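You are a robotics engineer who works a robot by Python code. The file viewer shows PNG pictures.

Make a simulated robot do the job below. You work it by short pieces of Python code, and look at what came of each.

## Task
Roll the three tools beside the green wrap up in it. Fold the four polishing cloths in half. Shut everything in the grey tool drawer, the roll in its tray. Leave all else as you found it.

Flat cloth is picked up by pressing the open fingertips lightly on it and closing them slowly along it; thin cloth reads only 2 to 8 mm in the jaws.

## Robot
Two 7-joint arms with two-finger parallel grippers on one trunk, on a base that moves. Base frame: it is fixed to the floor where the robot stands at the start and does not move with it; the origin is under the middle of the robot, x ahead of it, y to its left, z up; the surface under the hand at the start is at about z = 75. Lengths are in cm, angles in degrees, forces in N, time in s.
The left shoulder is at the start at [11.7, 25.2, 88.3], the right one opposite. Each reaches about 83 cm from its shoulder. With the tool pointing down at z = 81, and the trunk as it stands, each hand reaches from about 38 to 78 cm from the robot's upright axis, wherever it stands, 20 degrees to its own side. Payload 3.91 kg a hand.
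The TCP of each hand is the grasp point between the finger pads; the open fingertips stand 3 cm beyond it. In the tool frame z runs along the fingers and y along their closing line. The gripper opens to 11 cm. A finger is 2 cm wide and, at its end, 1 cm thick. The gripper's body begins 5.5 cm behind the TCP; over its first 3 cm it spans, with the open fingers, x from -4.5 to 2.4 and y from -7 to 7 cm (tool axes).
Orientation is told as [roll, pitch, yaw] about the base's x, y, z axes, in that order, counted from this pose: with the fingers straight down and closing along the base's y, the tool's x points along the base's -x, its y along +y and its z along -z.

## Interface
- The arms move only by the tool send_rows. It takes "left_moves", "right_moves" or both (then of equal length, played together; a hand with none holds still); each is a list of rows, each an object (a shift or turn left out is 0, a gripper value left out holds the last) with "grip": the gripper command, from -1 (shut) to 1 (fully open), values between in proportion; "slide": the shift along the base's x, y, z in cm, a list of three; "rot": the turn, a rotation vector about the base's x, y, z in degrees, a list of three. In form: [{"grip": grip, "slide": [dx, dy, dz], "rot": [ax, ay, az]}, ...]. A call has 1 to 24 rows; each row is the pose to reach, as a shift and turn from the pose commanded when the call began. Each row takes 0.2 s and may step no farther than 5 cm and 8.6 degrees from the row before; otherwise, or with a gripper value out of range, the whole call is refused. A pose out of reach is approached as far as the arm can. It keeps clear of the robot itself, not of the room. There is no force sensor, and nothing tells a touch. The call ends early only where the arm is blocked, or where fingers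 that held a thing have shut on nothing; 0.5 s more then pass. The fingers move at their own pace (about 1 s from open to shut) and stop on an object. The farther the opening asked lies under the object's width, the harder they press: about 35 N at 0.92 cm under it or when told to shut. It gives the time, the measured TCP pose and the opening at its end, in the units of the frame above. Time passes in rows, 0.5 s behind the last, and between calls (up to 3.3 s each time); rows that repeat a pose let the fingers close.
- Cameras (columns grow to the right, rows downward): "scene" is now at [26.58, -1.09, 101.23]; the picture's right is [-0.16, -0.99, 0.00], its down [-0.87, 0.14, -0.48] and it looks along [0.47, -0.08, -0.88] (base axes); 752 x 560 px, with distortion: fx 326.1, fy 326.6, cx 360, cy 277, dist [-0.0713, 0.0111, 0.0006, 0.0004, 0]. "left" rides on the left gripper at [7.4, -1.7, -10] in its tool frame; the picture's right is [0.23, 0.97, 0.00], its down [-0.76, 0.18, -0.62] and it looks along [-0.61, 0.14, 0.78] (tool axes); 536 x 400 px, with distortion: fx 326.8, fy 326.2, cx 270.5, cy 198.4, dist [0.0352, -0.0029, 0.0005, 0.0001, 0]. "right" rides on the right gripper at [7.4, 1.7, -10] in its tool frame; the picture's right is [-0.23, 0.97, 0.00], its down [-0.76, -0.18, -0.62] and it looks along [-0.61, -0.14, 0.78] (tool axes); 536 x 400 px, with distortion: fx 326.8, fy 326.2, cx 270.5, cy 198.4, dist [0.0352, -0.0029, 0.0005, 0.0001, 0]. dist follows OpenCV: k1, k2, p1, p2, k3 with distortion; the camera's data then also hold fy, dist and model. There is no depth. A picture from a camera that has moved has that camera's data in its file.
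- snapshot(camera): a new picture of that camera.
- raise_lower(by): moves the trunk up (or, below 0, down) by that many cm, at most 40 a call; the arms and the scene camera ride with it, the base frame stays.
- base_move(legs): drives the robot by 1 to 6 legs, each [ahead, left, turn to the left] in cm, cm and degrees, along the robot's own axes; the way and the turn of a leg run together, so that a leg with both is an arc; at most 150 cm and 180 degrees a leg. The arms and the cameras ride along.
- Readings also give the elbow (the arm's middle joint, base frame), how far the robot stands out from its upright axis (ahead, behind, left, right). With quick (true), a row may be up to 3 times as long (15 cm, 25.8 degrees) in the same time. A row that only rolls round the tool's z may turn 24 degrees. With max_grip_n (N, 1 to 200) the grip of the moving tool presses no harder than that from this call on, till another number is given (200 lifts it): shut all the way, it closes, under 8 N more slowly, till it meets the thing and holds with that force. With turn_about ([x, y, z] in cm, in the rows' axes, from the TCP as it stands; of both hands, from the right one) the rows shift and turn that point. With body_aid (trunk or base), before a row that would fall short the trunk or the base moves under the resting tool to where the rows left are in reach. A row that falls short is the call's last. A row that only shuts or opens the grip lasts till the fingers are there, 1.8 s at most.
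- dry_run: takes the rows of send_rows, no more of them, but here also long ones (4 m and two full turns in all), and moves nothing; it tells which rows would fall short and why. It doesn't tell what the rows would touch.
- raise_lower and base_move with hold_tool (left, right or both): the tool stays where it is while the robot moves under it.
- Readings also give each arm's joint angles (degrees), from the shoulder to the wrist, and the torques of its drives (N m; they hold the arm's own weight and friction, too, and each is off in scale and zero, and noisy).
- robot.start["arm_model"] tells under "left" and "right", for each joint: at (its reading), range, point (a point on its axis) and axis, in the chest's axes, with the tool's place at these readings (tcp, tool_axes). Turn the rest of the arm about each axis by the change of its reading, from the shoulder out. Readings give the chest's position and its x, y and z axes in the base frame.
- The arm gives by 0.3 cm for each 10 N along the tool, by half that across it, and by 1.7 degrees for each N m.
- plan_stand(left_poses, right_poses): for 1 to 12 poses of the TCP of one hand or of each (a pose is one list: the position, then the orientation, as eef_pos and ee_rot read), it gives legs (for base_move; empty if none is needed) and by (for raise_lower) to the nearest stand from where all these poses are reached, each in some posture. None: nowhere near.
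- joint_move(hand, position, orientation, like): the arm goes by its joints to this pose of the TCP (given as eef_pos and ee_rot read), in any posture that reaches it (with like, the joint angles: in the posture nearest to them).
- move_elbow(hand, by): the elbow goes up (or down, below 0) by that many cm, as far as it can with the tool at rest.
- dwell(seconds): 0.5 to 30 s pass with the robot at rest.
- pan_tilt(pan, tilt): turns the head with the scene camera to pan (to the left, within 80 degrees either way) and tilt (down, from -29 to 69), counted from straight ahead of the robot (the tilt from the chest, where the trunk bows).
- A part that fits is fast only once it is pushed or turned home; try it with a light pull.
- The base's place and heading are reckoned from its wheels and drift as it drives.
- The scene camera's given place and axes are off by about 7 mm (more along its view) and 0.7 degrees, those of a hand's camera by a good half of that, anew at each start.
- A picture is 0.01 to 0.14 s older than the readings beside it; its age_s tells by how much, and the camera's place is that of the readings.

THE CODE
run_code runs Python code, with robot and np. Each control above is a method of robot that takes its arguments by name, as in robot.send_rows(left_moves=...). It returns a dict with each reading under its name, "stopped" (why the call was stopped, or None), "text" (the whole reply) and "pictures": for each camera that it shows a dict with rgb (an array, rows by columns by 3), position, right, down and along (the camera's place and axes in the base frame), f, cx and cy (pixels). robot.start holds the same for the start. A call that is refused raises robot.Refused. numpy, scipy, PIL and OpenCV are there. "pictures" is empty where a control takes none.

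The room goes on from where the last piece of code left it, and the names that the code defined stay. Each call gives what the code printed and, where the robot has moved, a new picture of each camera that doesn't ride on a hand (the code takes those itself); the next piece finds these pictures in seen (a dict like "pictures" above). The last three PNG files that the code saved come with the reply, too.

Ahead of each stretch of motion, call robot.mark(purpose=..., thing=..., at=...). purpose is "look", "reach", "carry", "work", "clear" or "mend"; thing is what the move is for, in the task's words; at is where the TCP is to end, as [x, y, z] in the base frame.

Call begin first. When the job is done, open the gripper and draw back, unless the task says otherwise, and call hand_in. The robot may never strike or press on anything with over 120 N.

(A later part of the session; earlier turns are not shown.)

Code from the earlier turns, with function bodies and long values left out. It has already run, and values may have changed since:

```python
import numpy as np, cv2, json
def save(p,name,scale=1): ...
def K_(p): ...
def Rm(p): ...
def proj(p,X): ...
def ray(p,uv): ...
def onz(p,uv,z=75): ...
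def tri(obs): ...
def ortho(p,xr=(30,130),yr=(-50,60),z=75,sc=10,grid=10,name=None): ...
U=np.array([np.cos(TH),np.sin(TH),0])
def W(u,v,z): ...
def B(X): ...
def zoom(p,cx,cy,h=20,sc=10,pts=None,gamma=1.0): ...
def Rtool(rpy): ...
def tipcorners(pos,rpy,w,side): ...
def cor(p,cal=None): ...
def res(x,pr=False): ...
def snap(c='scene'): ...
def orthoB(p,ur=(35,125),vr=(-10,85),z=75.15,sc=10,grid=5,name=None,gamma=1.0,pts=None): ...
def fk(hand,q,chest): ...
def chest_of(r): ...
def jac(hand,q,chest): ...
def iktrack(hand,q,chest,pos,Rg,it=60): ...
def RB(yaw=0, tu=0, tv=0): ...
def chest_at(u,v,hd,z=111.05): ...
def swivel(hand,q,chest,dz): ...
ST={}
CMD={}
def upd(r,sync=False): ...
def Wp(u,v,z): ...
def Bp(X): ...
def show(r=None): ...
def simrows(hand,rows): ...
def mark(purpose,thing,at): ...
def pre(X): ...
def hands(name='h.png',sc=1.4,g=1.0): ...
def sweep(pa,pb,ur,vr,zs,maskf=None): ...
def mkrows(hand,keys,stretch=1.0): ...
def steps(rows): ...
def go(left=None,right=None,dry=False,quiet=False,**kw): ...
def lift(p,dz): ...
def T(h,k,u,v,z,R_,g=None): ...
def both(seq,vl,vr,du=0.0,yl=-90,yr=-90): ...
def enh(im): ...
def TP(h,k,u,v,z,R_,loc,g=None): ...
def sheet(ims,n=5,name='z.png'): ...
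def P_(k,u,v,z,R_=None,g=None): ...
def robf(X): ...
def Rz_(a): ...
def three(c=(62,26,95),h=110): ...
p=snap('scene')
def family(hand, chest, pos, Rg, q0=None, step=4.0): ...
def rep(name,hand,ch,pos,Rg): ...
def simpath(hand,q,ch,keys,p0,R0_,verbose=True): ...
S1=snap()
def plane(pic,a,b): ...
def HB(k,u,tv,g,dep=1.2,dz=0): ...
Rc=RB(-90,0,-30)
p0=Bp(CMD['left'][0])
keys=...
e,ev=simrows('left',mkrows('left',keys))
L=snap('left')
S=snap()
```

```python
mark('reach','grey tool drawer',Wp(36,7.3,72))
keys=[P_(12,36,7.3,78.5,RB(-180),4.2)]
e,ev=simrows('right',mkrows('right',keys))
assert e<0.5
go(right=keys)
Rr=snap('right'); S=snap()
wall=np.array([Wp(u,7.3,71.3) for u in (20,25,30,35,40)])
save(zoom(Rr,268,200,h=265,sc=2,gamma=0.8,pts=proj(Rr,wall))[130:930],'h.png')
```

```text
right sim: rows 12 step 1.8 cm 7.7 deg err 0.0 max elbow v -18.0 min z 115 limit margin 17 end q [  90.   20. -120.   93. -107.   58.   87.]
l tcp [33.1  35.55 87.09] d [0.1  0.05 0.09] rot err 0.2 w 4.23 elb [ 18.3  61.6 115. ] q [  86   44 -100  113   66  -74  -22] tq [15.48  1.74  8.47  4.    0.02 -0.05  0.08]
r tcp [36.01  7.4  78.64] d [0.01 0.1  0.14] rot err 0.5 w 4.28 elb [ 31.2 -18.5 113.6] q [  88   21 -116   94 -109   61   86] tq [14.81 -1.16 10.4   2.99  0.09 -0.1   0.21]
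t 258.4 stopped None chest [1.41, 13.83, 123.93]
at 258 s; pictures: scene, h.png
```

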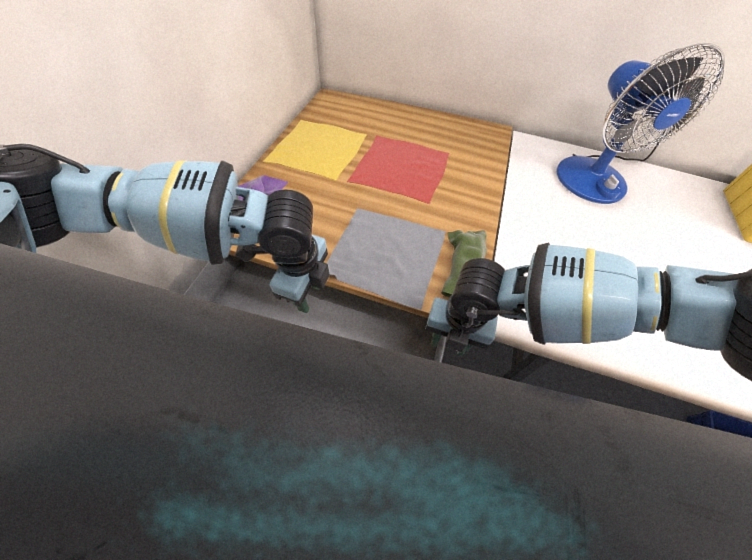

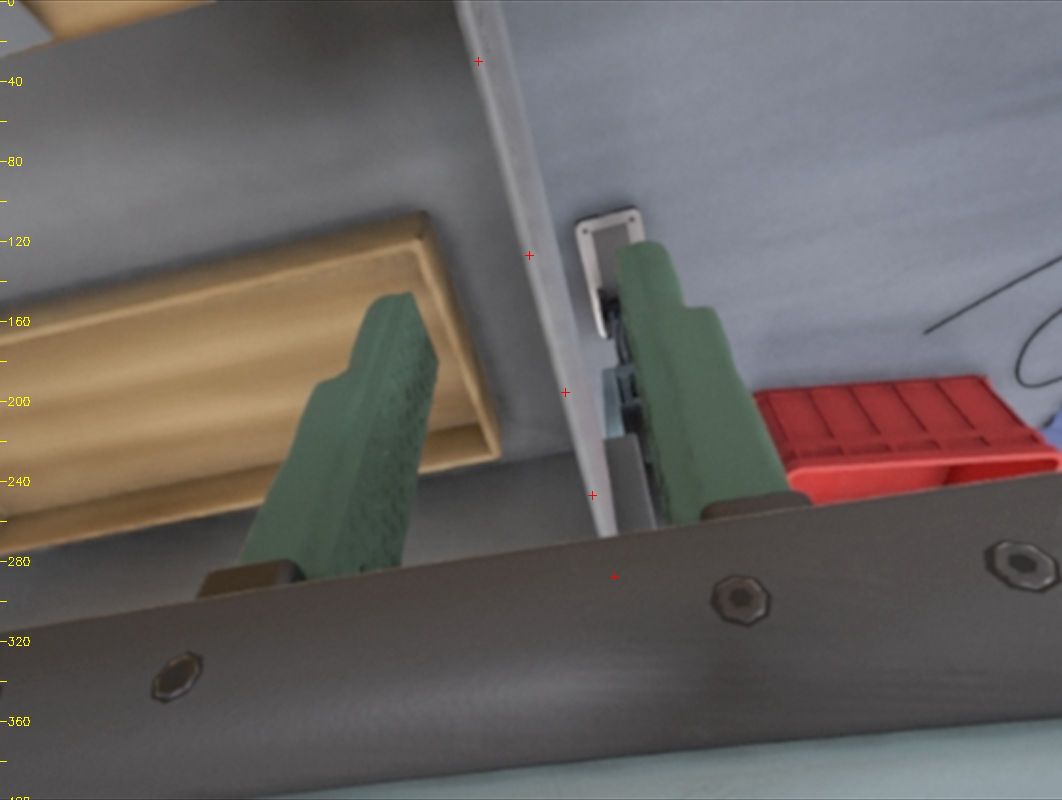

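```python
Rw=RB(-180)
go(right=[P_(5,36,6.9,71.6,Rw,3.2),P_(8,36,6.9,71.5,Rw,1.0),P_(10,36,6.9,71.5,Rw,0)],max_grip_n=15)
R1=snap('right')
mark('work','grey tool drawer',Wp(27,6.9,71.5))
go(right=[P_(10,27,6.9,71.5,Rw,0)])
R2=snap('right')
sheet([zoom(x,268,200,h=265,sc=1.5,gamma=0.8)[95:700] for x in (R1,R2)],2,'h.png')
a=orthoB(lift(R1,0.5),ur=(5,50),vr=(-5,45),z=64.2,sc=14,gamma=0.8); b=orthoB(lift(R2,0.5),ur=(5,50),vr=(-5,45),z=64.2,sc=14,gamma=0.8); sheet([a,b],2,'o.png')
```

```text
l tcp [33.1  35.58 87.08] d [0.1  0.08 0.08] rot err 0.2 w 4.23 elb [ 18.2  61.6 115. ] q [  86   44 -100  113   66  -74  -22] tq [15.34  1.73  8.37  3.66 -0.03 -0.07  0.15]
r tcp [35.98  7.25 71.64] d [-0.02  0.35  0.14] rot err 0.7 w 0.39 elb [ 30.  -16.6 109.4] q [  80   18 -118   82 -112   54   82] tq [14.89  1.69  6.45  1.68  0.09  1.66  0.39]
t 262.1 stopped None chest [1.42, 13.87, 123.94]
l tcp [33.17 35.58 86.98] d [ 0.17  0.08 -0.02] rot err 0.2 w 4.23 elb [ 18.2  61.6 115. ] q [  86   44 -100  113   66  -74  -22] tq [16.04  2.03  7.89  3.9  -0.02 -0.12  0.12]
r tcp [27.94  7.27 71.77] d [0.94 0.37 0.27] rot err 1.3 w 0.39 elb [ 29.2 -18.1 108.5] q [  79   20 -121   98 -125   58  100] tq [ 5.12 -0.3   0.35  9.13  3.33  1.15  0.4 ]
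t 264.6 stopped None chest [1.52, 13.82, 123.96]
at 265 s; pictures: scene, h.png, o.png
```

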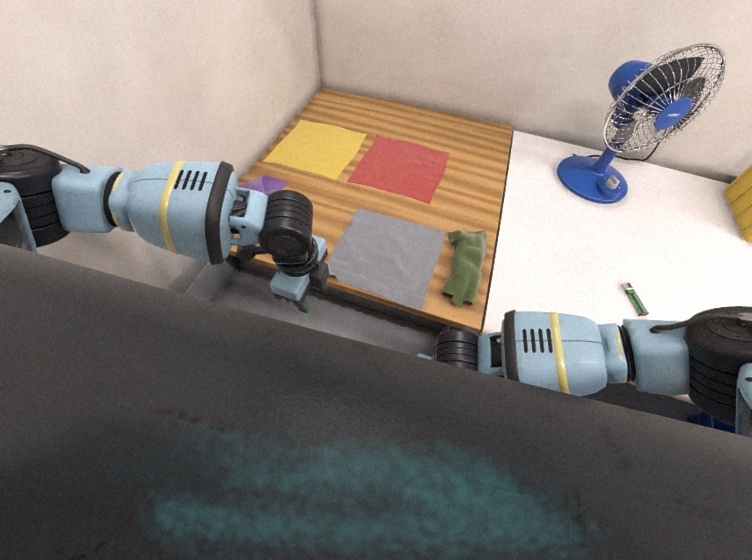

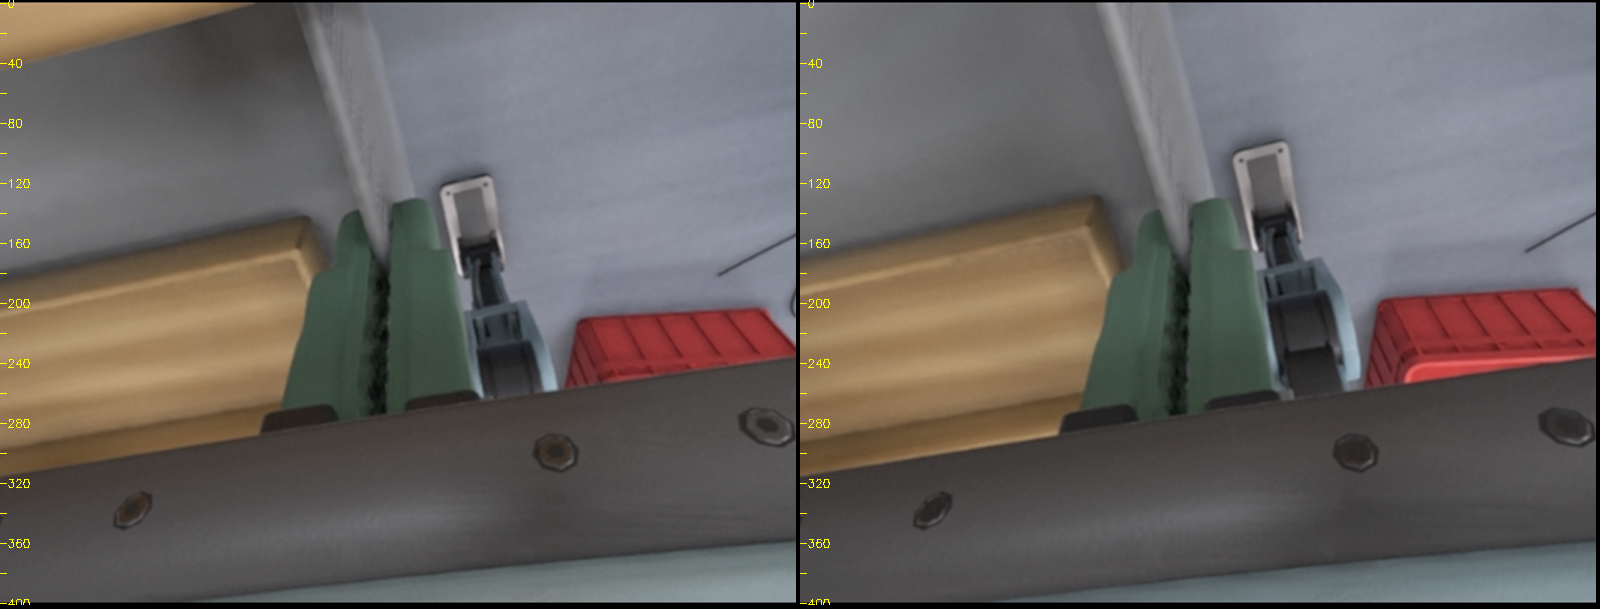

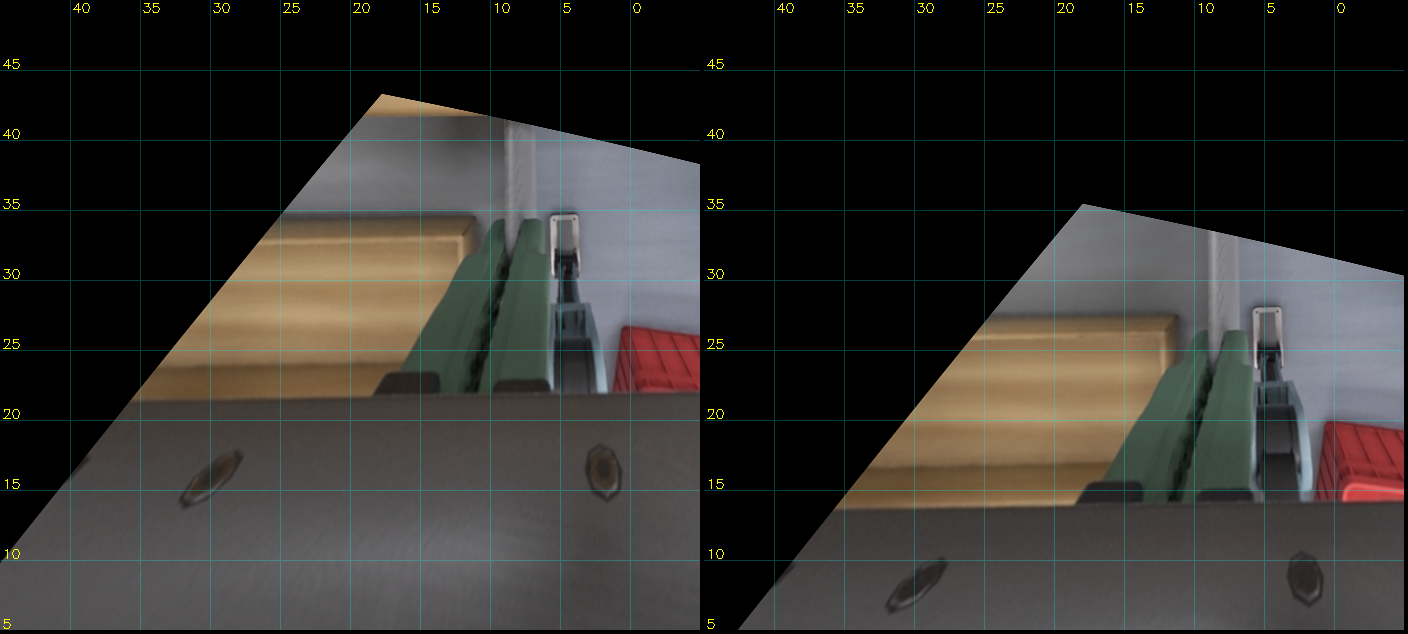

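```python
mark('clear','grey tool drawer',Wp(38,13,86))
kr=[P_(2,27.6,7.2,71.7,Rw,2.6),P_(6,29,7.4,78,Rw,4.2),P_(11,38,13,86,Rw,4.2)]
kl=[P_(3,33.5,35.5,87,RB(-90,0,-3),4.2),P_(11,49,31,85,RB(-90),4.2)]
go(left=kl,right=kr,max_grip_n=25,quiet=True)
mark('reach','grey polishing cloth',Wp(55.6,26.5,78))
r=robot.base_move(legs=[[-2.2,2.6,-4.9]]); upd(r,True); print(r['stopped'],r['robot x, y, heading'],Bp(np.r_[r['robot x, y, heading'][:2],0]))
r=robot.raise_lower(by=-18,hold_tool='both'); upd(r,True); show(); print(r['stands out'],r['chest axes'])
R3=snap('right'); save(zoom(R3,268,200,h=265,sc=2,gamma=0.8)[130:930],'h.png')
```

```text
None [-0.3, 17.41, -23.0] [-7.08 15.91  0.  ]
l tcp [48.08 28.83 85.18] d [0. 0. 0.] rot err 0.0 w 4.23 elb [ 31.2  54.6 102. ] q [117  29 -83  93  85 -94 -33] tq [18.9   0.41  8.96  2.18  0.04 -0.05  0.09]
r tcp [35.48 11.8  86.2 ] d [0. 0. 0.] rot err 0.0 w 4.23 elb [ 33.  -18.9 106.2] q [126  22 -92 112 -88  88  96] tq [13.88 -1.23 11.42  0.85  0.11 -0.07  0.17]
t 272.1 stopped None chest [5.44, 14.78, 105.81]
[61.0, 31.0, 46.0, 40.0] [[0.7712, -0.3262, -0.5467], [0.3895, 0.921, 0.0], [0.5035, -0.2129, 0.8373]]
at 272 s; pictures: scene, h.png
```

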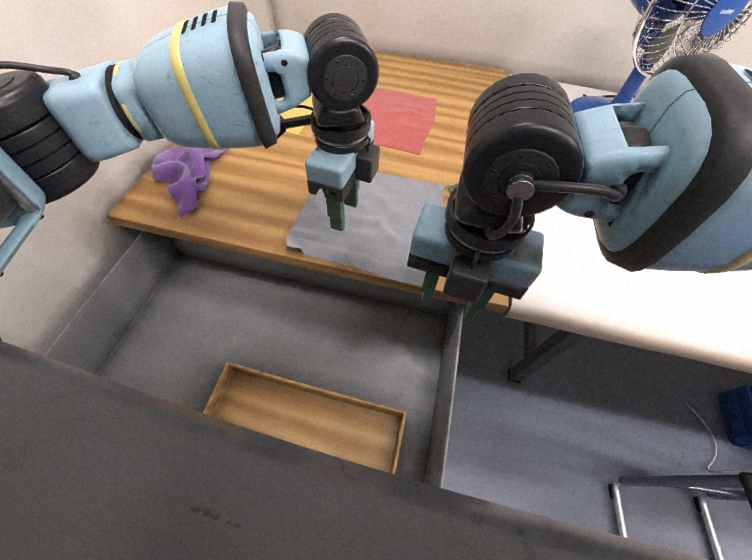

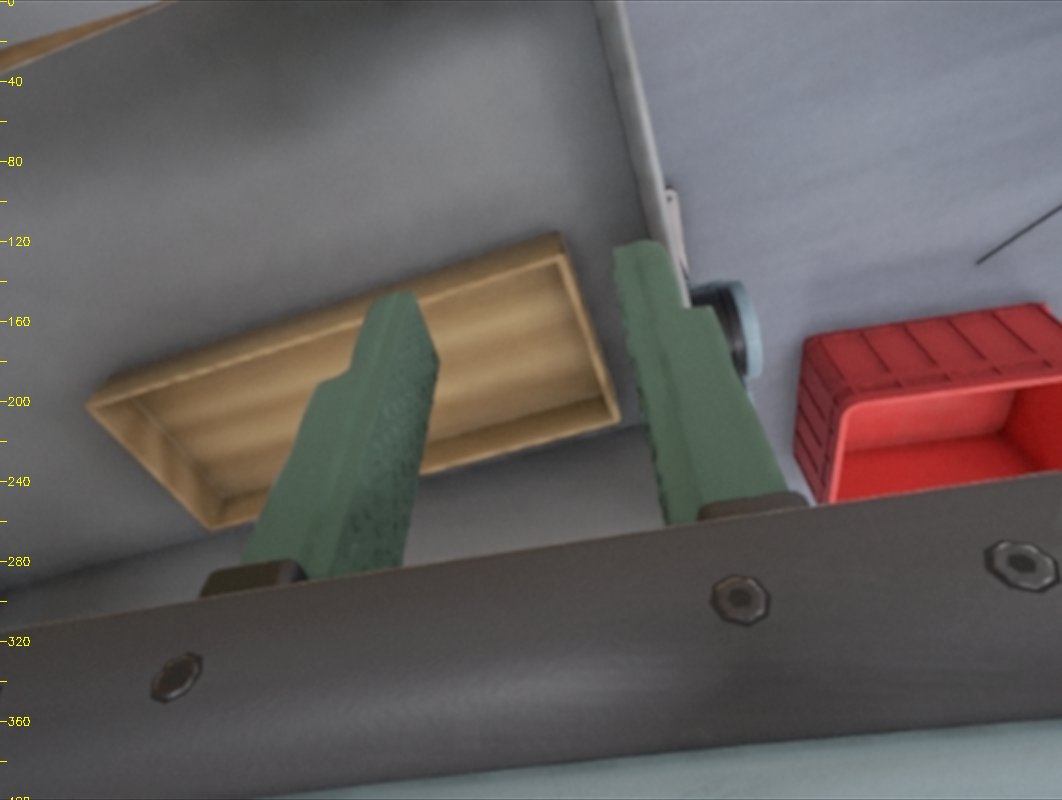

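```python
S=snap(); print(Bp(S['position']),Bp(R3['position']))
a=orthoB(S,ur=(5,55),vr=(0,78),z=60.5,sc=14,gamma=0.7,name='o.png')
Rl=lift(R3,0.5)
sheet([zoom(S,230,370,h=25,sc=8,gamma=.7),zoom(S,402,415,h=25,sc=8,gamma=.7),zoom(Rl,52,198,h=25,sc=8,gamma=.7),zoom(Rl,280,125,h=25,sc=8,gamma=.7)],4,'z.png')
```

```text
[ 14.48  17.27 118.4 ] [42.26  9.2  95.7 ]
at 272 s; pictures: o.png, z.png
```

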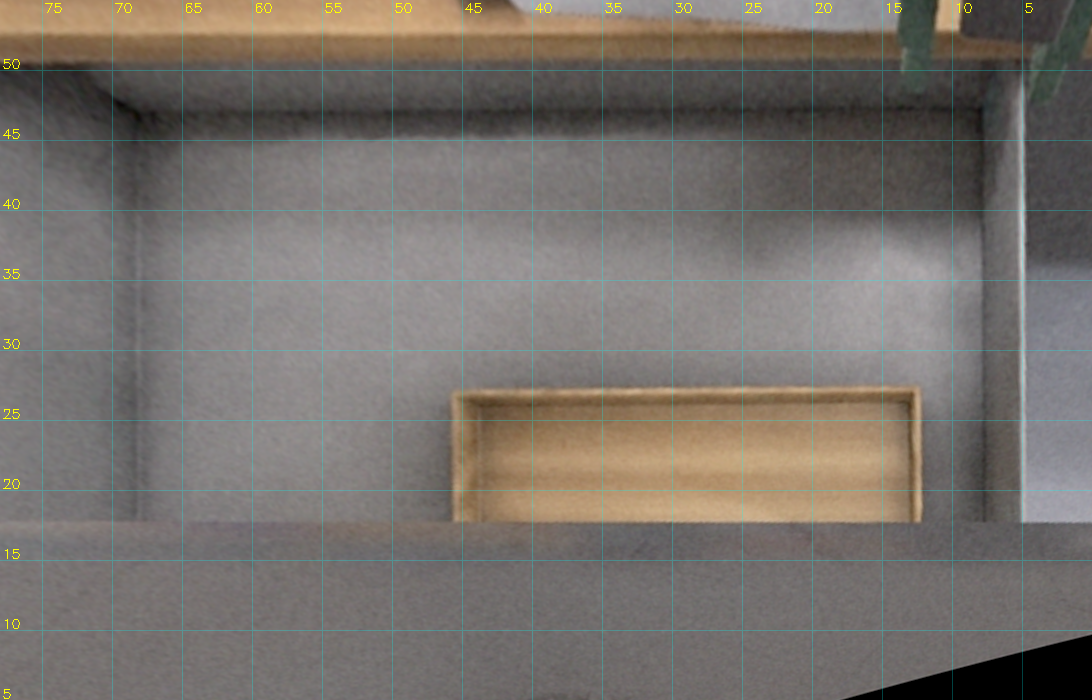

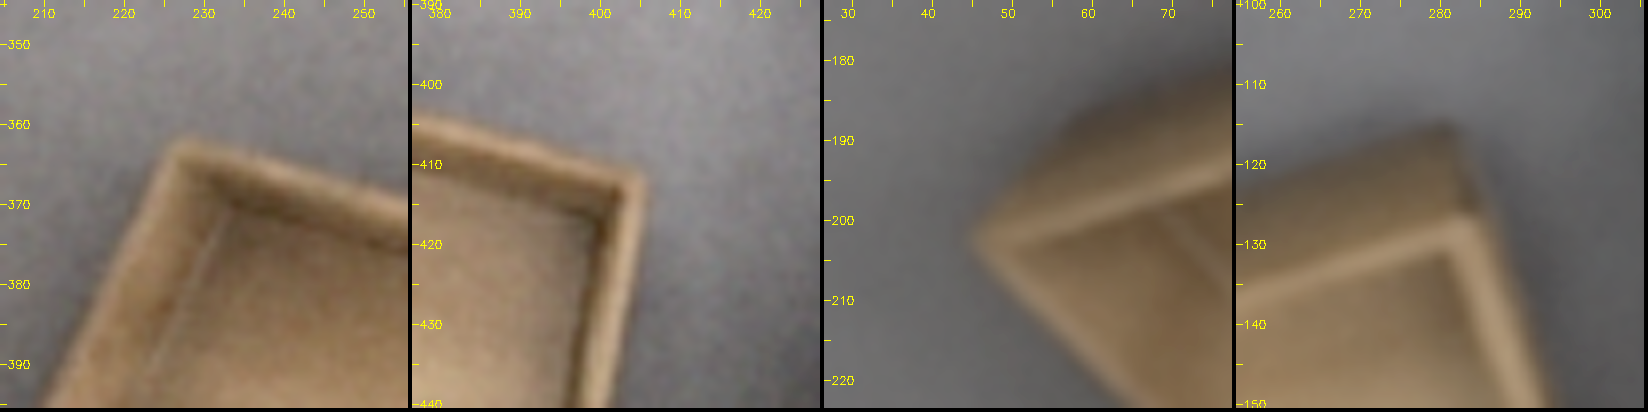

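```python
for nm,a,b in[('back-left rim',(226.5,361.8),(44.5,202)),('back-right rim',(406,411.3),(284.5,126))]:
    X,e=tri([(S,a),(Rl,b)]); print(nm,Bp(X),e)
    u,v,z=Bp(X)
    for zz in(59.5,60,60.5,61): print('   base',zz,proj(Rl,Wp(u,v,zz)))
for q in[(105,264),(311,211)]: print('front rim',Bp(np.ravel(onz(Rl,q,64))))
for zz in(59.5,60,60.5,61): print(zz,'front junction',Bp(np.ravel(onz(Rl,(300,215.5),zz))),Bp(np.ravel(onz(Rl,(40,284),zz))))
orthoB(S,ur=(38,75),vr=(0,45),z=75.15,sc=20,gamma=0.8,name='o.png')
```

```text
back-left rim [26.33 44.14 63.57] [array([0.1, 0.2]), array([-0.3, -0. ])]
   base 59.5 [[ 60.52 183.14]]
   base 60 [[ 58.65 185.31]]
   base 60.5 [[ 56.73 187.51]]
   base 61 [[ 54.79 189.75]]
back-right rim [26.75 12.52 63.46] [array([0.1, 0.1]), array([-0.2, -0. ])]
   base 59.5 [[282.95 111.02]]
   base 60 [[283.1  112.78]]
   base 60.5 [[283.26 114.57]]
   base 61 [[283.42 116.4 ]]
front rim [14.24 43.77 64.  ]
front rim [14.48 12.64 64.  ]
59.5 front junction [10.26 14.89 59.5 ] [ 9.51 62.18 59.5 ]
60 front junction [10.69 14.81 60.  ] [ 9.96 61.46 60.  ]
60.5 front junction [11.13 14.73 60.5 ] [10.41 60.74 60.5 ]
61 front junction [11.57 14.65 61.  ] [10.85 60.02 61.  ]
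at 272 s; pictures: o.png
```

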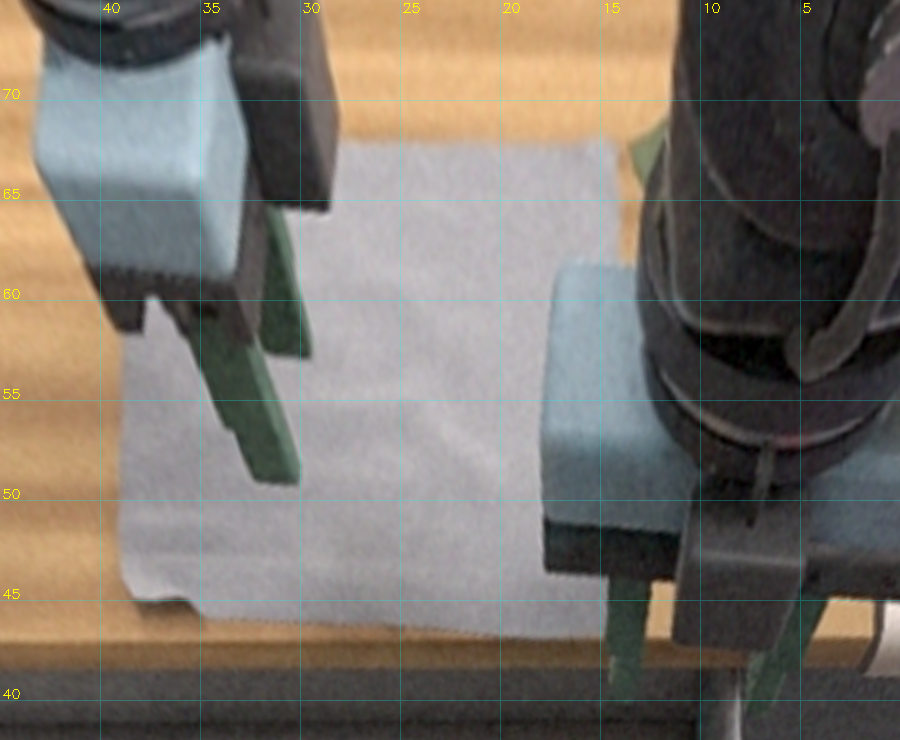

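```python
R9=RB(-90)
kl=[T('left',8,56.1,35.6,78.5,R9,4.2),T('left',13,56.1,35.6,75.6,R9,4.2),T('left',15,56.1,35.6,74.8,R9,4.2)]
kr=[T('right',6,47,14.5,82,RB(-132),4.2),T('right',11,55.2,17.6,77.5,R9,4.2),T('right',13,55.55,17.7,75.7,R9,4.2),T('right',15,55.55,17.7,74.8,R9,4.2)]
go(left=kl,right=kr,dry=True)
go(left=kl,right=kr)
S,L,Rr=three((55,26,78),h=100)
```

```text
left sim: rows 21 step 1.4 cm 0.7 deg err 0.0 max elbow v 54.9 min z 99 limit margin 21 end q [112.  28. -85.  70.  81. -87. -48.]
right sim: rows 21 step 1.8 cm 8.3 deg err 0.0 max elbow v -3.6 min z 101 limit margin 18 end q [116.  -5. -95.  44. -92.  82. -40.]
dry: every row is in reach
l tcp [56.09 35.6  78.51] d [-0.01 -0.    0.44] rot err 0.4 w 4.23 elb [31.3 53.8 99.4] q [113  28 -85  70  82 -87 -48] tq [16.54  0.26  5.59  2.01  0.09  0.06  0.03]
r tcp [55.57 17.67 77.55] d [ 0.02 -0.03  0.22] rot err 0.4 w 4.23 elb [ 33.6  -3.4 100.4] q [116  -5 -94  44 -93  83 -41] tq [15.79 -1.78  6.79  2.16  0.33  0.09  0.23]
t 276.3 stopped None chest [5.38, 14.8, 105.68]
at 276 s; pictures: scene, s.png, h.png
```

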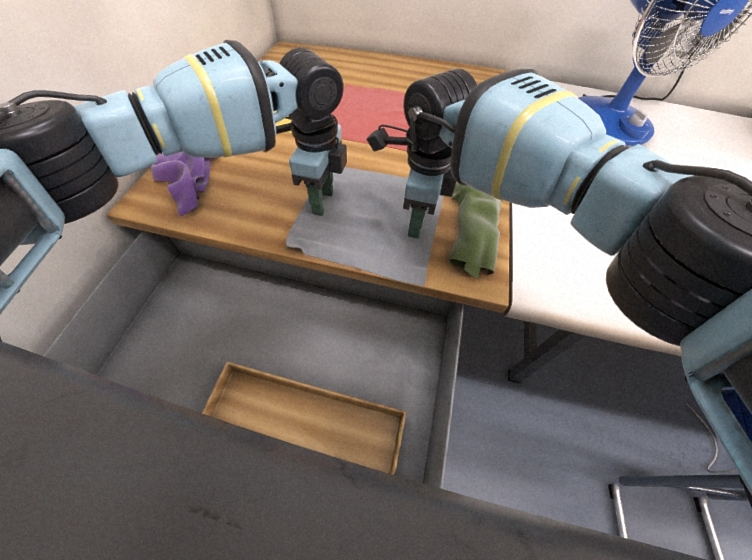

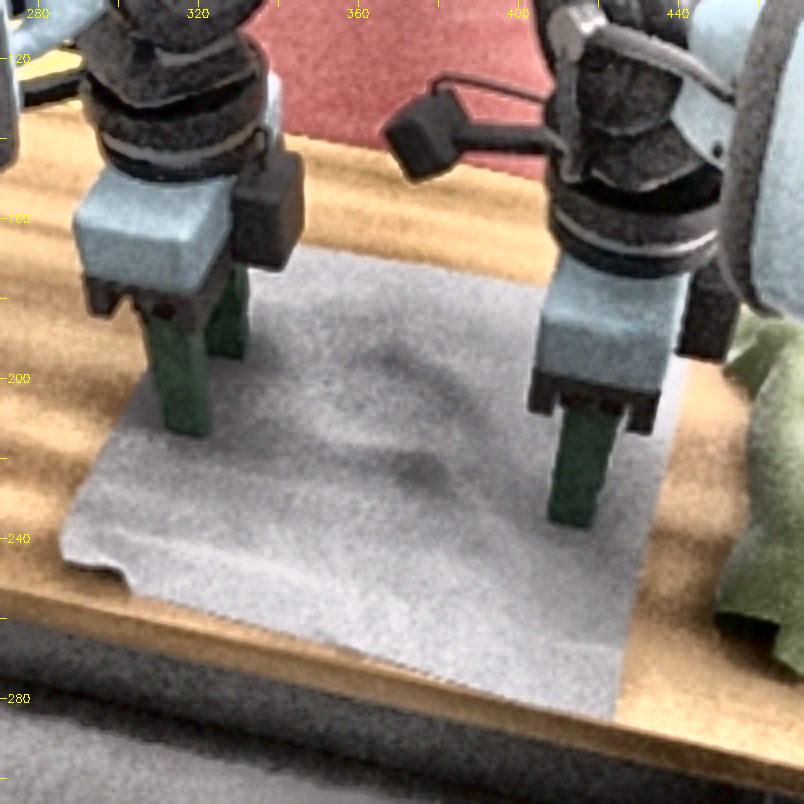

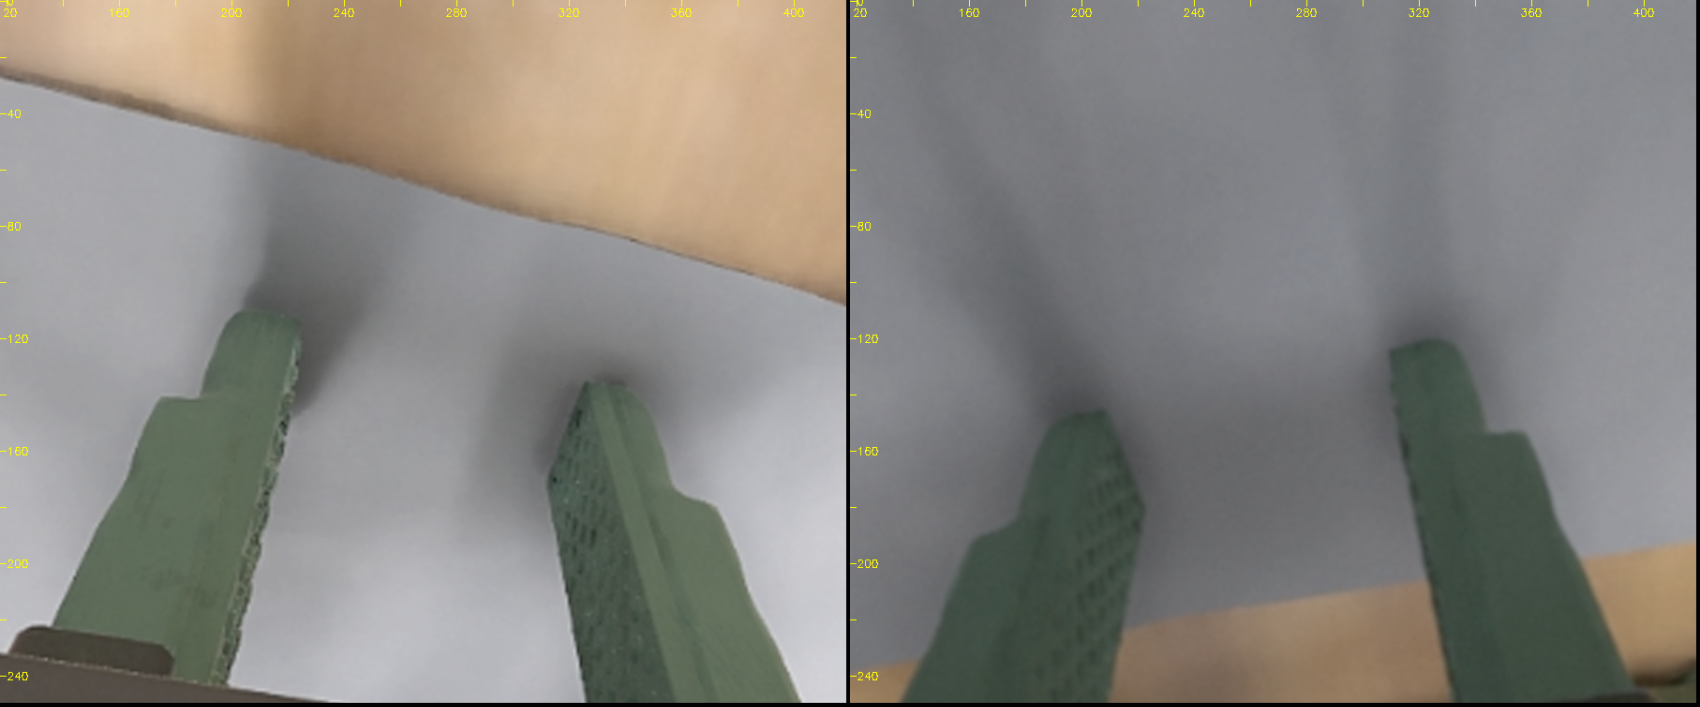

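```python
mark('work','grey polishing cloth',Wp(47,26.6,92))
def pinch_keys(h,u,v,z,R_=R9,o=4.2):
    return [T(h,1,u,v,z,R_,o),T(h,8,u,v,z,R_,1.4),T(h,11,u,v,z,R_,0),T(h,12,u,v,z,R_,0)]
go(left=pinch_keys('left',56.1,35.6,74.8),right=pinch_keys('right',55.55,17.7,74.58),max_grip_n=25)
assert ST['left_width']>0.1 and ST['right_width']>0.1
kl=[T('left',3,56.1,35.6,77.5,R9,0),T('left',9,54,35.7,87,R9,0),T('left',13,47,35.7,89,R9,0)]
kr=[T('right',3,55.55,17.7,77.5,R9,0),T('right',9,53.8,17.6,87,R9,0),T('right',13,47,17.6,89,R9,0)]
go(left=kl,right=kr)
S,L,Rr=three((47,26,84),h=100)
```

```text
l tcp [56.07 35.53 78.51] d [-0.03 -0.07  0.44] rot err 0.4 w 0.92 elb [31.2 53.8 99.3] q [113  28 -85  70  82 -87 -48] tq [16.99  1.03  5.86  1.85 -0.19  0.24  0.05]
r tcp [55.47 17.72 77.56] d [-0.08  0.02  0.45] rot err 0.4 w 0.22 elb [ 33.6  -3.7 100.4] q [116  -5 -94  45 -93  83 -40] tq [14.94 -1.3   5.51  0.92 -0.21 -0.29  0.23]
t 285.7 stopped None chest [5.34, 14.82, 105.67]
l tcp [46.98 35.68 92.2 ] d [-0.02 -0.02 -0.07] rot err 0.2 w 0.9 elb [ 28.6  59.6 104.9] q [ 123   39  -78   97   91 -102  -32] tq [17.86 -0.01  8.66  1.58  0.1  -0.21  0.07]
r tcp [47.04 17.63 91.44] d [ 0.04  0.03 -0.09] rot err 0.2 w 0.22 elb [ 34.2 -10.4 108.2] q [129   7 -88  77 -84  94 -19] tq [16.39 -1.04 11.62  0.37  0.34  0.06  0.2 ]
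t 288.8 stopped None chest [5.48, 14.75, 105.68]
at 290 s; pictures: scene, s.png, h.png
```

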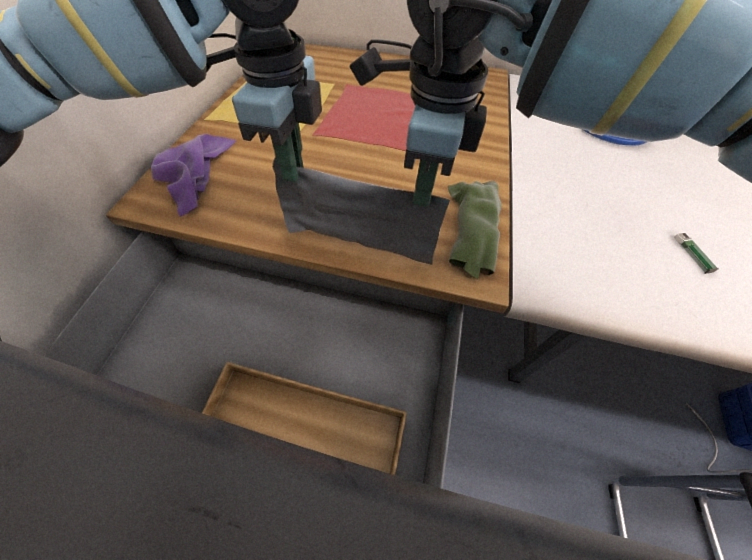

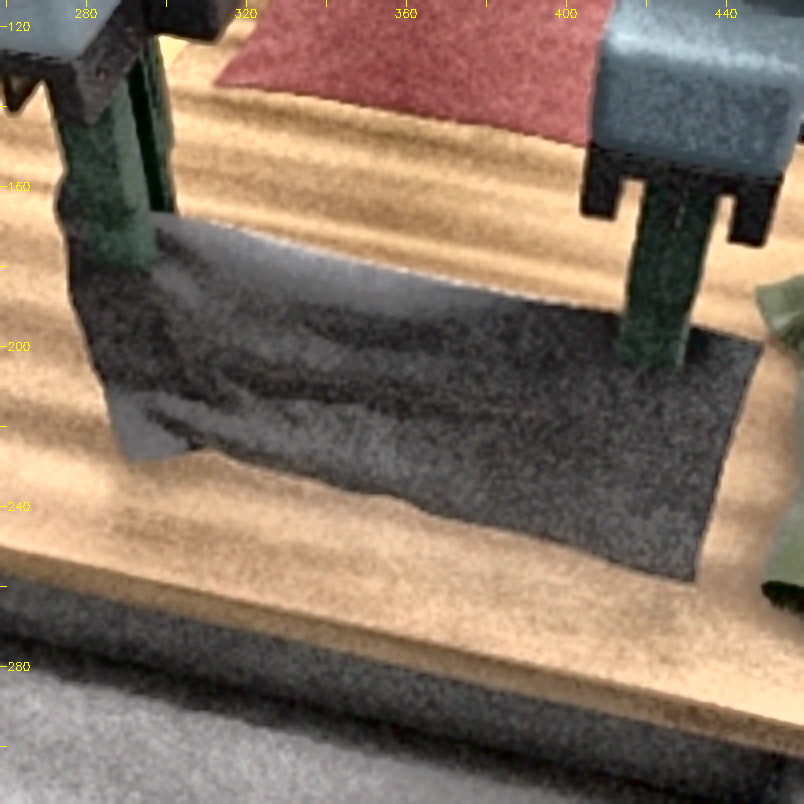

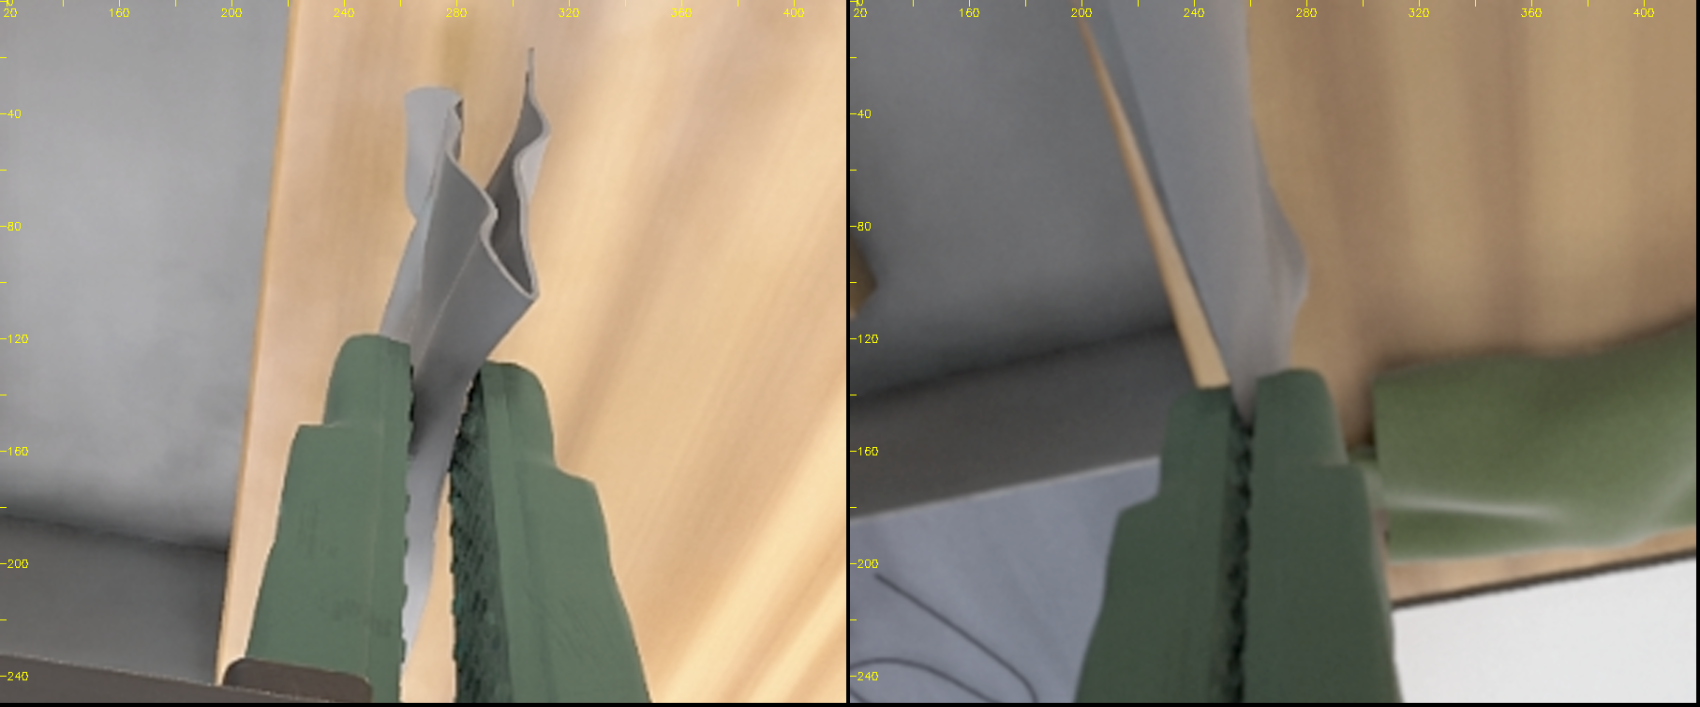

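```python
def onu(pic,uv,u):
    d=ray(pic,uv)[0]; o=pic['position']; t=(u-Bp(o)[0])/(d@U); return Bp(o+t*d)
for q in[(432,258.5),(449,199.5),(291,228.5),(360,238),(424,205)]: print(q,onu(S,q,46.3),onu(S,q,47))
def lay(z0,vl=35.7,vr=17.6,ue=31.2,L0=10.3):
    seq=[(5,41.8,84,-15,0),(10,41.1,z0+L0+2.6,-28,0),(13,40.3,z0+L0-0.3,-30,0),(17,36.6,z0+6.0,-30,0),(21,ue+1.6,z0+2.7,-30,0),(24,ue,z0+1.8,-30,0)]
    return both(seq,vl,vr)
kl,kr=lay(60.5)
go(left=kl,right=kr,dry=True)
```

```text
(432, 258.5) [46.3  14.19 78.41] [47.   14.12 77.53]
(449, 199.5) [46.3  14.37 90.46] [47.   14.3  89.85]
(291, 228.5) [46.3  37.34 78.28] [47.   37.78 77.4 ]
(360, 238) [46.3  25.63 79.56] [47.   25.82 78.71]
(424, 205) [46.3  17.2  88.77] [47.   17.2  88.12]
left sim: rows 24 step 2.6 cm 3.4 deg err 0.0 max elbow v 65.4 min z 90 limit margin 10 end q [  85.   52. -103.  134.   12.  -80.    6.]
right sim: rows 24 step 2.6 cm 3.4 deg err 0.0 max elbow v -8.0 min z 93 limit margin 19 end q [ 106.    2. -121.  112. -145.   86.   36.]
dry: every row is in reach
at 291 s; pictures: scene
```

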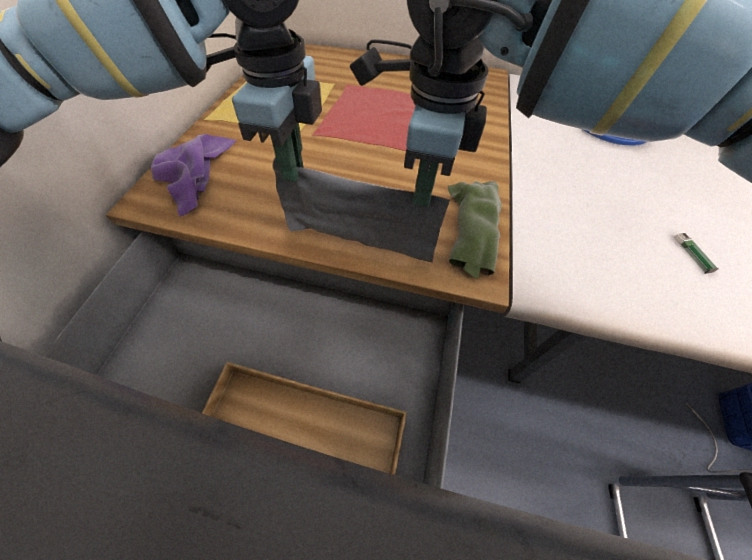

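```python
mark('carry','grey polishing cloth',Wp(29.7,25.2,65))
kl,kr=lay(60.5,34.3,16.1,L0=10.5)
go(left=kl,right=kr)
S=snap(); L=snap('left'); Rr=snap('right')
sheet([zoom(x,268,200,h=265,sc=1.5,gamma=0.8)[95:700] for x in (L,Rr)],2,'h.png')
```

```text
l tcp [29.63 34.31 65.11] d [-0.07  0.01 -0.06] rot err 0.5 w 0.9 elb [19.6 64.2 89.5] q [  86   49 -104  134   12  -82    8] tq [10.7   4.01  5.8   6.08 -0.37 -0.23  0.06]
r tcp [29.67 16.15 64.34] d [-0.03  0.05 -0.09] rot err 0.2 w 0.22 elb [32.2 -9.7 92.8] q [ 105    5 -121  114 -147   87   35] tq [11.83 -2.53  9.21  4.43 -0.25  0.63  0.24]
t 296.2 stopped None chest [5.48, 14.75, 105.7]
at 296 s; pictures: scene, h.png
```

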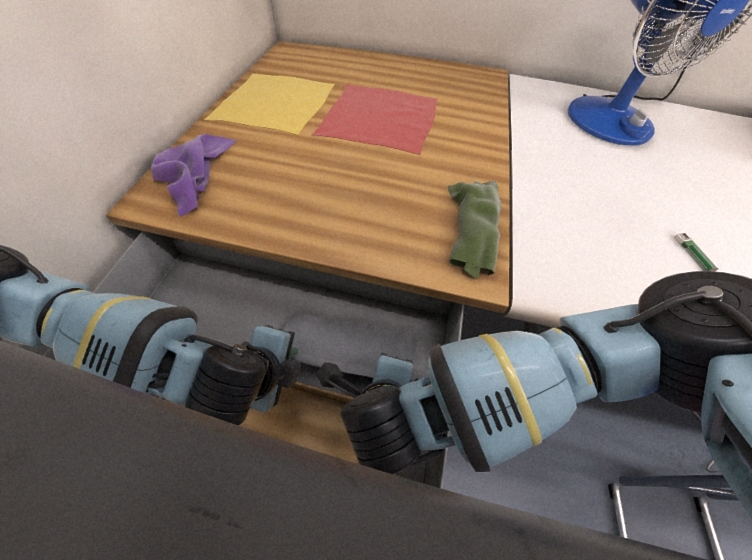

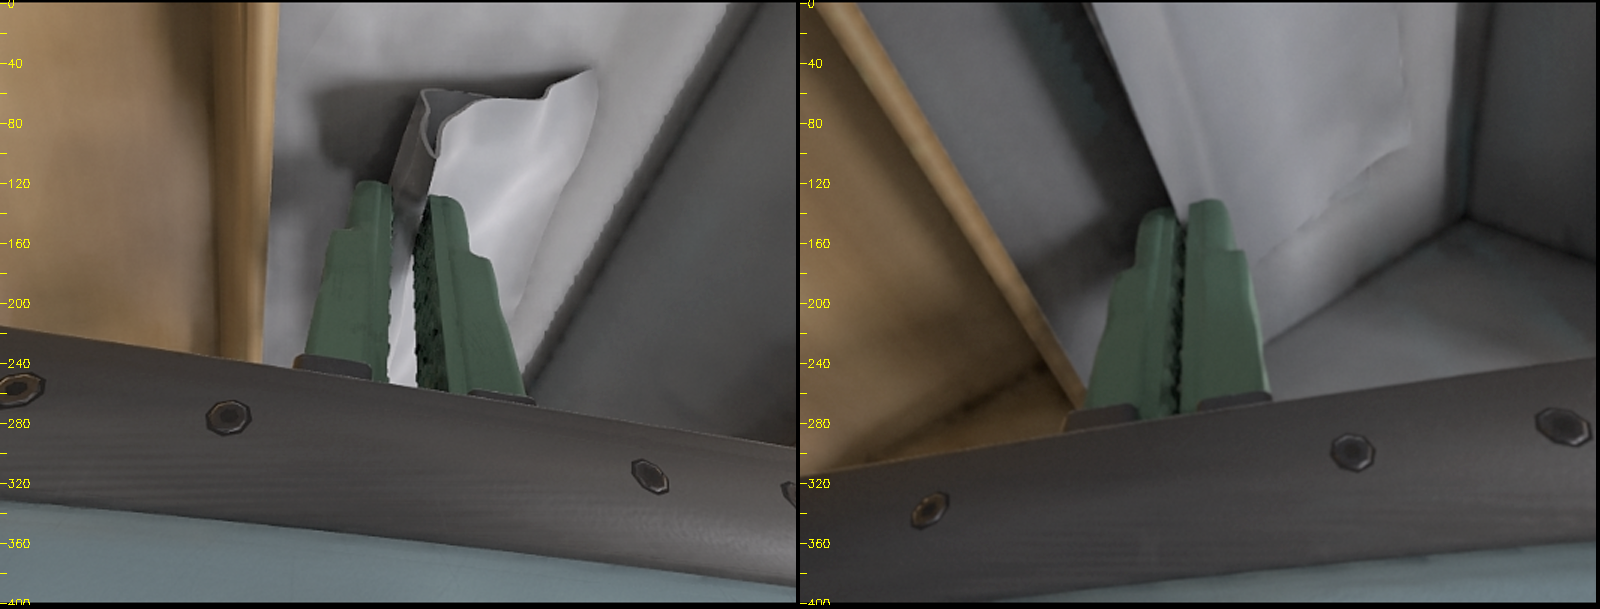

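```python
mark('clear','grey polishing cloth',Wp(40,25,84))
def release(z0,vl,vr,ue=31.2):
    seq=[(3,ue-0.6,z0+2.1,-30,2.8),(6,ue-1.7,z0+4.4,-30,3.0),(9,ue-0.5,z0+9,-26,3.6)]
    return both(seq,vl,vr)
kl,kr=release(60.5,34.3,16.1)
kl+=[T('left',16,41,44,82,RB(-70,0,-10),4.2)]; kr+=[T('right',16,42,10,83,RB(-90,0,-10),4.2)]
for h,k in(('left',kl),('right',kr)): e,ev=simrows(h,mkrows(h,k)); assert e<0.5 and ev<66.5
go(left=kl,right=kr)
S=snap(); L=snap('left')
a=orthoB(S,ur=(22,50),vr=(5,45),z=60.8,sc=20,gamma=0.6); b=orthoB(L,ur=(22,50),vr=(5,45),z=60.8,sc=20,gamma=0.7); sheet([enh(a),enh(b)],2,'o.png')
```

```text
left sim: rows 16 step 3.5 cm 4.7 deg err 0.2 max elbow v 68.9 min z 89 limit margin 1 end q [113.  62. -79. 122.  78. -89. -11.]
Traceback (most recent call last):
  File "code113", line 7, in <module>
    for h,k in(('left',kl),('right',kr)): e,ev=simrows(h,mkrows(h,k)); assert e<0.5 and ev<66.5
                                                                              ^^^^^^^^^^^^^^^^^
AssertionError
at 296 s; pictures: none, as the robot has not moved
```

```python
kl,kr=release(60.5,34.3,16.1)
kl+=[T('left',13,37,34.3,77,RB(-90,0,-10),4.2),T('left',18,47,36,82,RB(-90,0,0),4.2)]; kr+=[T('right',13,36,14,77,RB(-90,0,-14),4.2),T('right',18,44,6,84,RB(-90,0,-5),4.2)]
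for h,k in(('left',kl),('right',kr)): e,ev=simrows(h,mkrows(h,k)); assert e<0.5 and ev<66.5
go(left=kl,right=kr)
S=snap(); L=snap('left')
a=orthoB(S,ur=(22,50),vr=(5,45),z=60.8,sc=20,gamma=0.6); b=orthoB(L,ur=(22,50),vr=(5,45),z=60.8,sc=20,gamma=0.7); sheet([enh(a),enh(b)],2,'o.png')
```

```text
left sim: rows 18 step 2.9 cm 4.7 deg err 0.2 max elbow v 65.0 min z 89 limit margin 1 end q [116.  40. -81.  99.  85. -95. -32.]
right sim: rows 18 step 3.2 cm 3.4 deg err 0.0 max elbow v -9.4 min z 93 limit margin 17 end q [127.  29. -93. 105. -92.  87. -14.]
l tcp [47.04 36.01 85.21] d [ 0.04  0.01 -0.06] rot err 0.4 w 4.09 elb [ 28.1  60.2 101.7] q [116  40 -81  98  86 -95 -32] tq [18.63  1.14  9.2   2.34 -0.12 -0.07  0.12]
r tcp [43.78  5.96 86.46] d [ 0.04 -0.04 -0.06] rot err 0.5 w 4.2 elb [ 31.4 -23.1 105.7] q [126  29 -91 105 -93  88 -15] tq [15.44 -1.52 11.52  1.41  0.03  0.01  0.21]
t 300.4 stopped None chest [5.49, 14.75, 105.65]
at 300 s; pictures: scene, o.png
```

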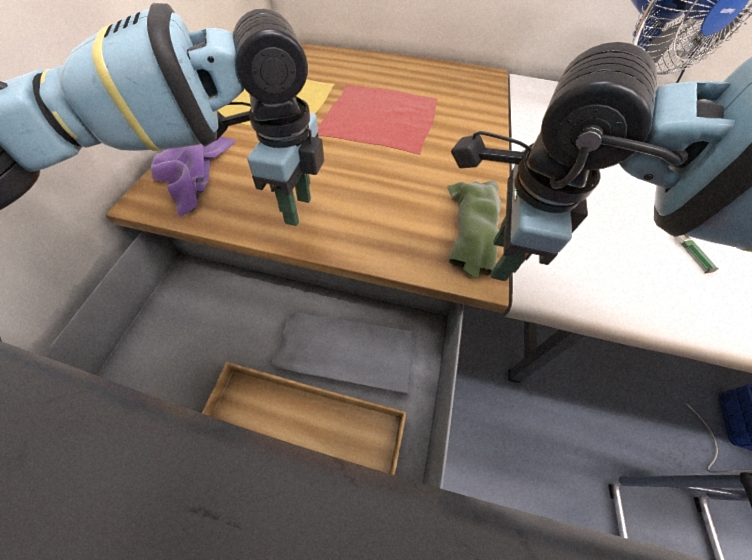

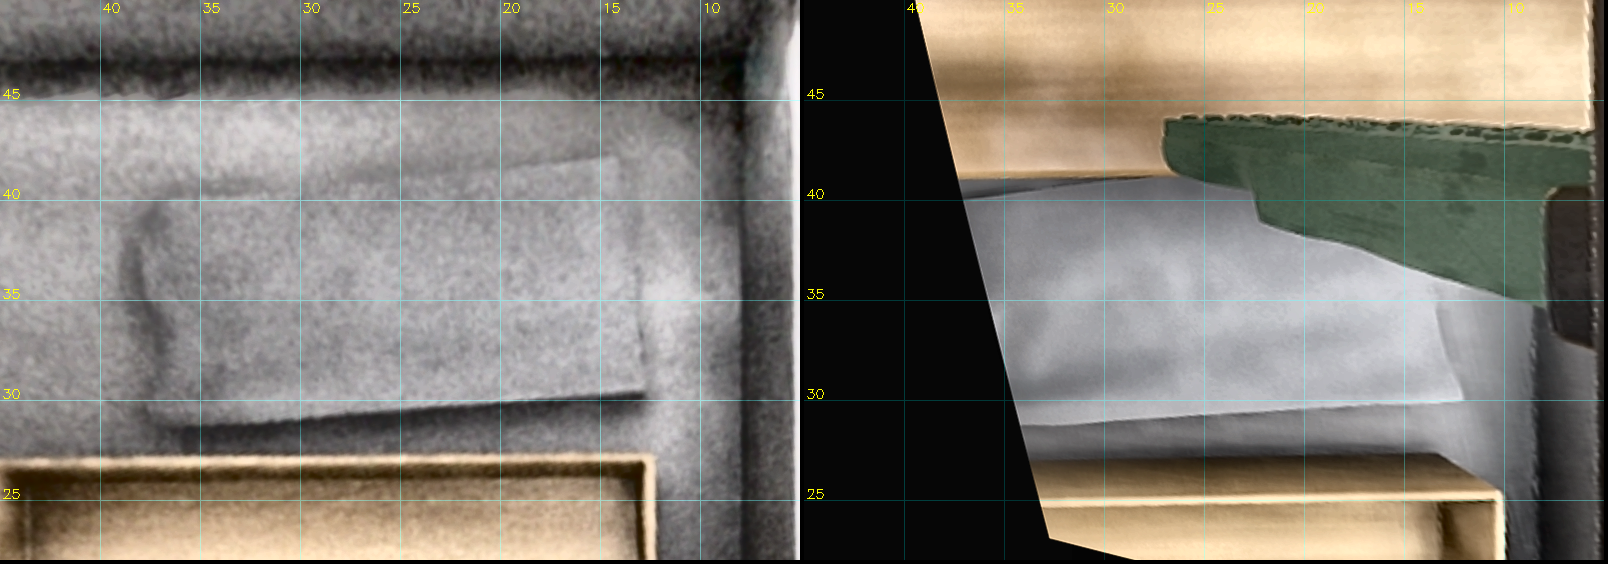

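```python
def avgsnap(c='scene',n=6):
    ps=[snap(c) for _ in range(n)]; q=dict(ps[-1]); q['rgb']=np.mean([x['rgb'] for x in ps],0).round().astype(np.uint8); return q
S=avgsnap()
a=zoom(S,192,172,h=50,sc=8,gamma=0.7); b=zoom(S1,255,208,h=40,sc=10,gamma=0.7); c=zoom(p,205,285,h=55,sc=7,gamma=0.7)
sheet([enh(a),enh(b)],2,'z.png')
a=orthoB(S,ur=(42,78),vr=(52,80),z=75.3,sc=20,gamma=0.7); b=orthoB(p,ur=(42,78),vr=(52,80),z=75.3,sc=20,gamma=0.7); c2=orthoB(S1,ur=(42,78),vr=(52,80),z=75.3,sc=20,gamma=0.7)
sheet([a,b,c2],3,'o.png')
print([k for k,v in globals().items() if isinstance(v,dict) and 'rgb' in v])
```

```text
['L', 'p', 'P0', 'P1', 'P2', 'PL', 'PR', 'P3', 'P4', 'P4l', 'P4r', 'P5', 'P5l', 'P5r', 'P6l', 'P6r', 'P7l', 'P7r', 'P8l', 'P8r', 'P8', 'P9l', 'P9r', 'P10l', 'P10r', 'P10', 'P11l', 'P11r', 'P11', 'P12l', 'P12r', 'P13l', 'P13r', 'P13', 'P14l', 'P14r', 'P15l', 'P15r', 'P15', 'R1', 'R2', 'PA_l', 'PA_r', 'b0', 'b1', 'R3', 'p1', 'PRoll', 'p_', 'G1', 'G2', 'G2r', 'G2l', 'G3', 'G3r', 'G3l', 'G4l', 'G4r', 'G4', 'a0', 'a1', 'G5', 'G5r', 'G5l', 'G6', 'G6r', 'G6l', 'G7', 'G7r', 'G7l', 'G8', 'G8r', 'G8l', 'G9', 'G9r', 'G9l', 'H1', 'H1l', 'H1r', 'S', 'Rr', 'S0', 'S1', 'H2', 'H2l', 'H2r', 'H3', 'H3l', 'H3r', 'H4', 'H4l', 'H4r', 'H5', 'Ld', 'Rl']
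at 300 s; pictures: z.png, o.png
```

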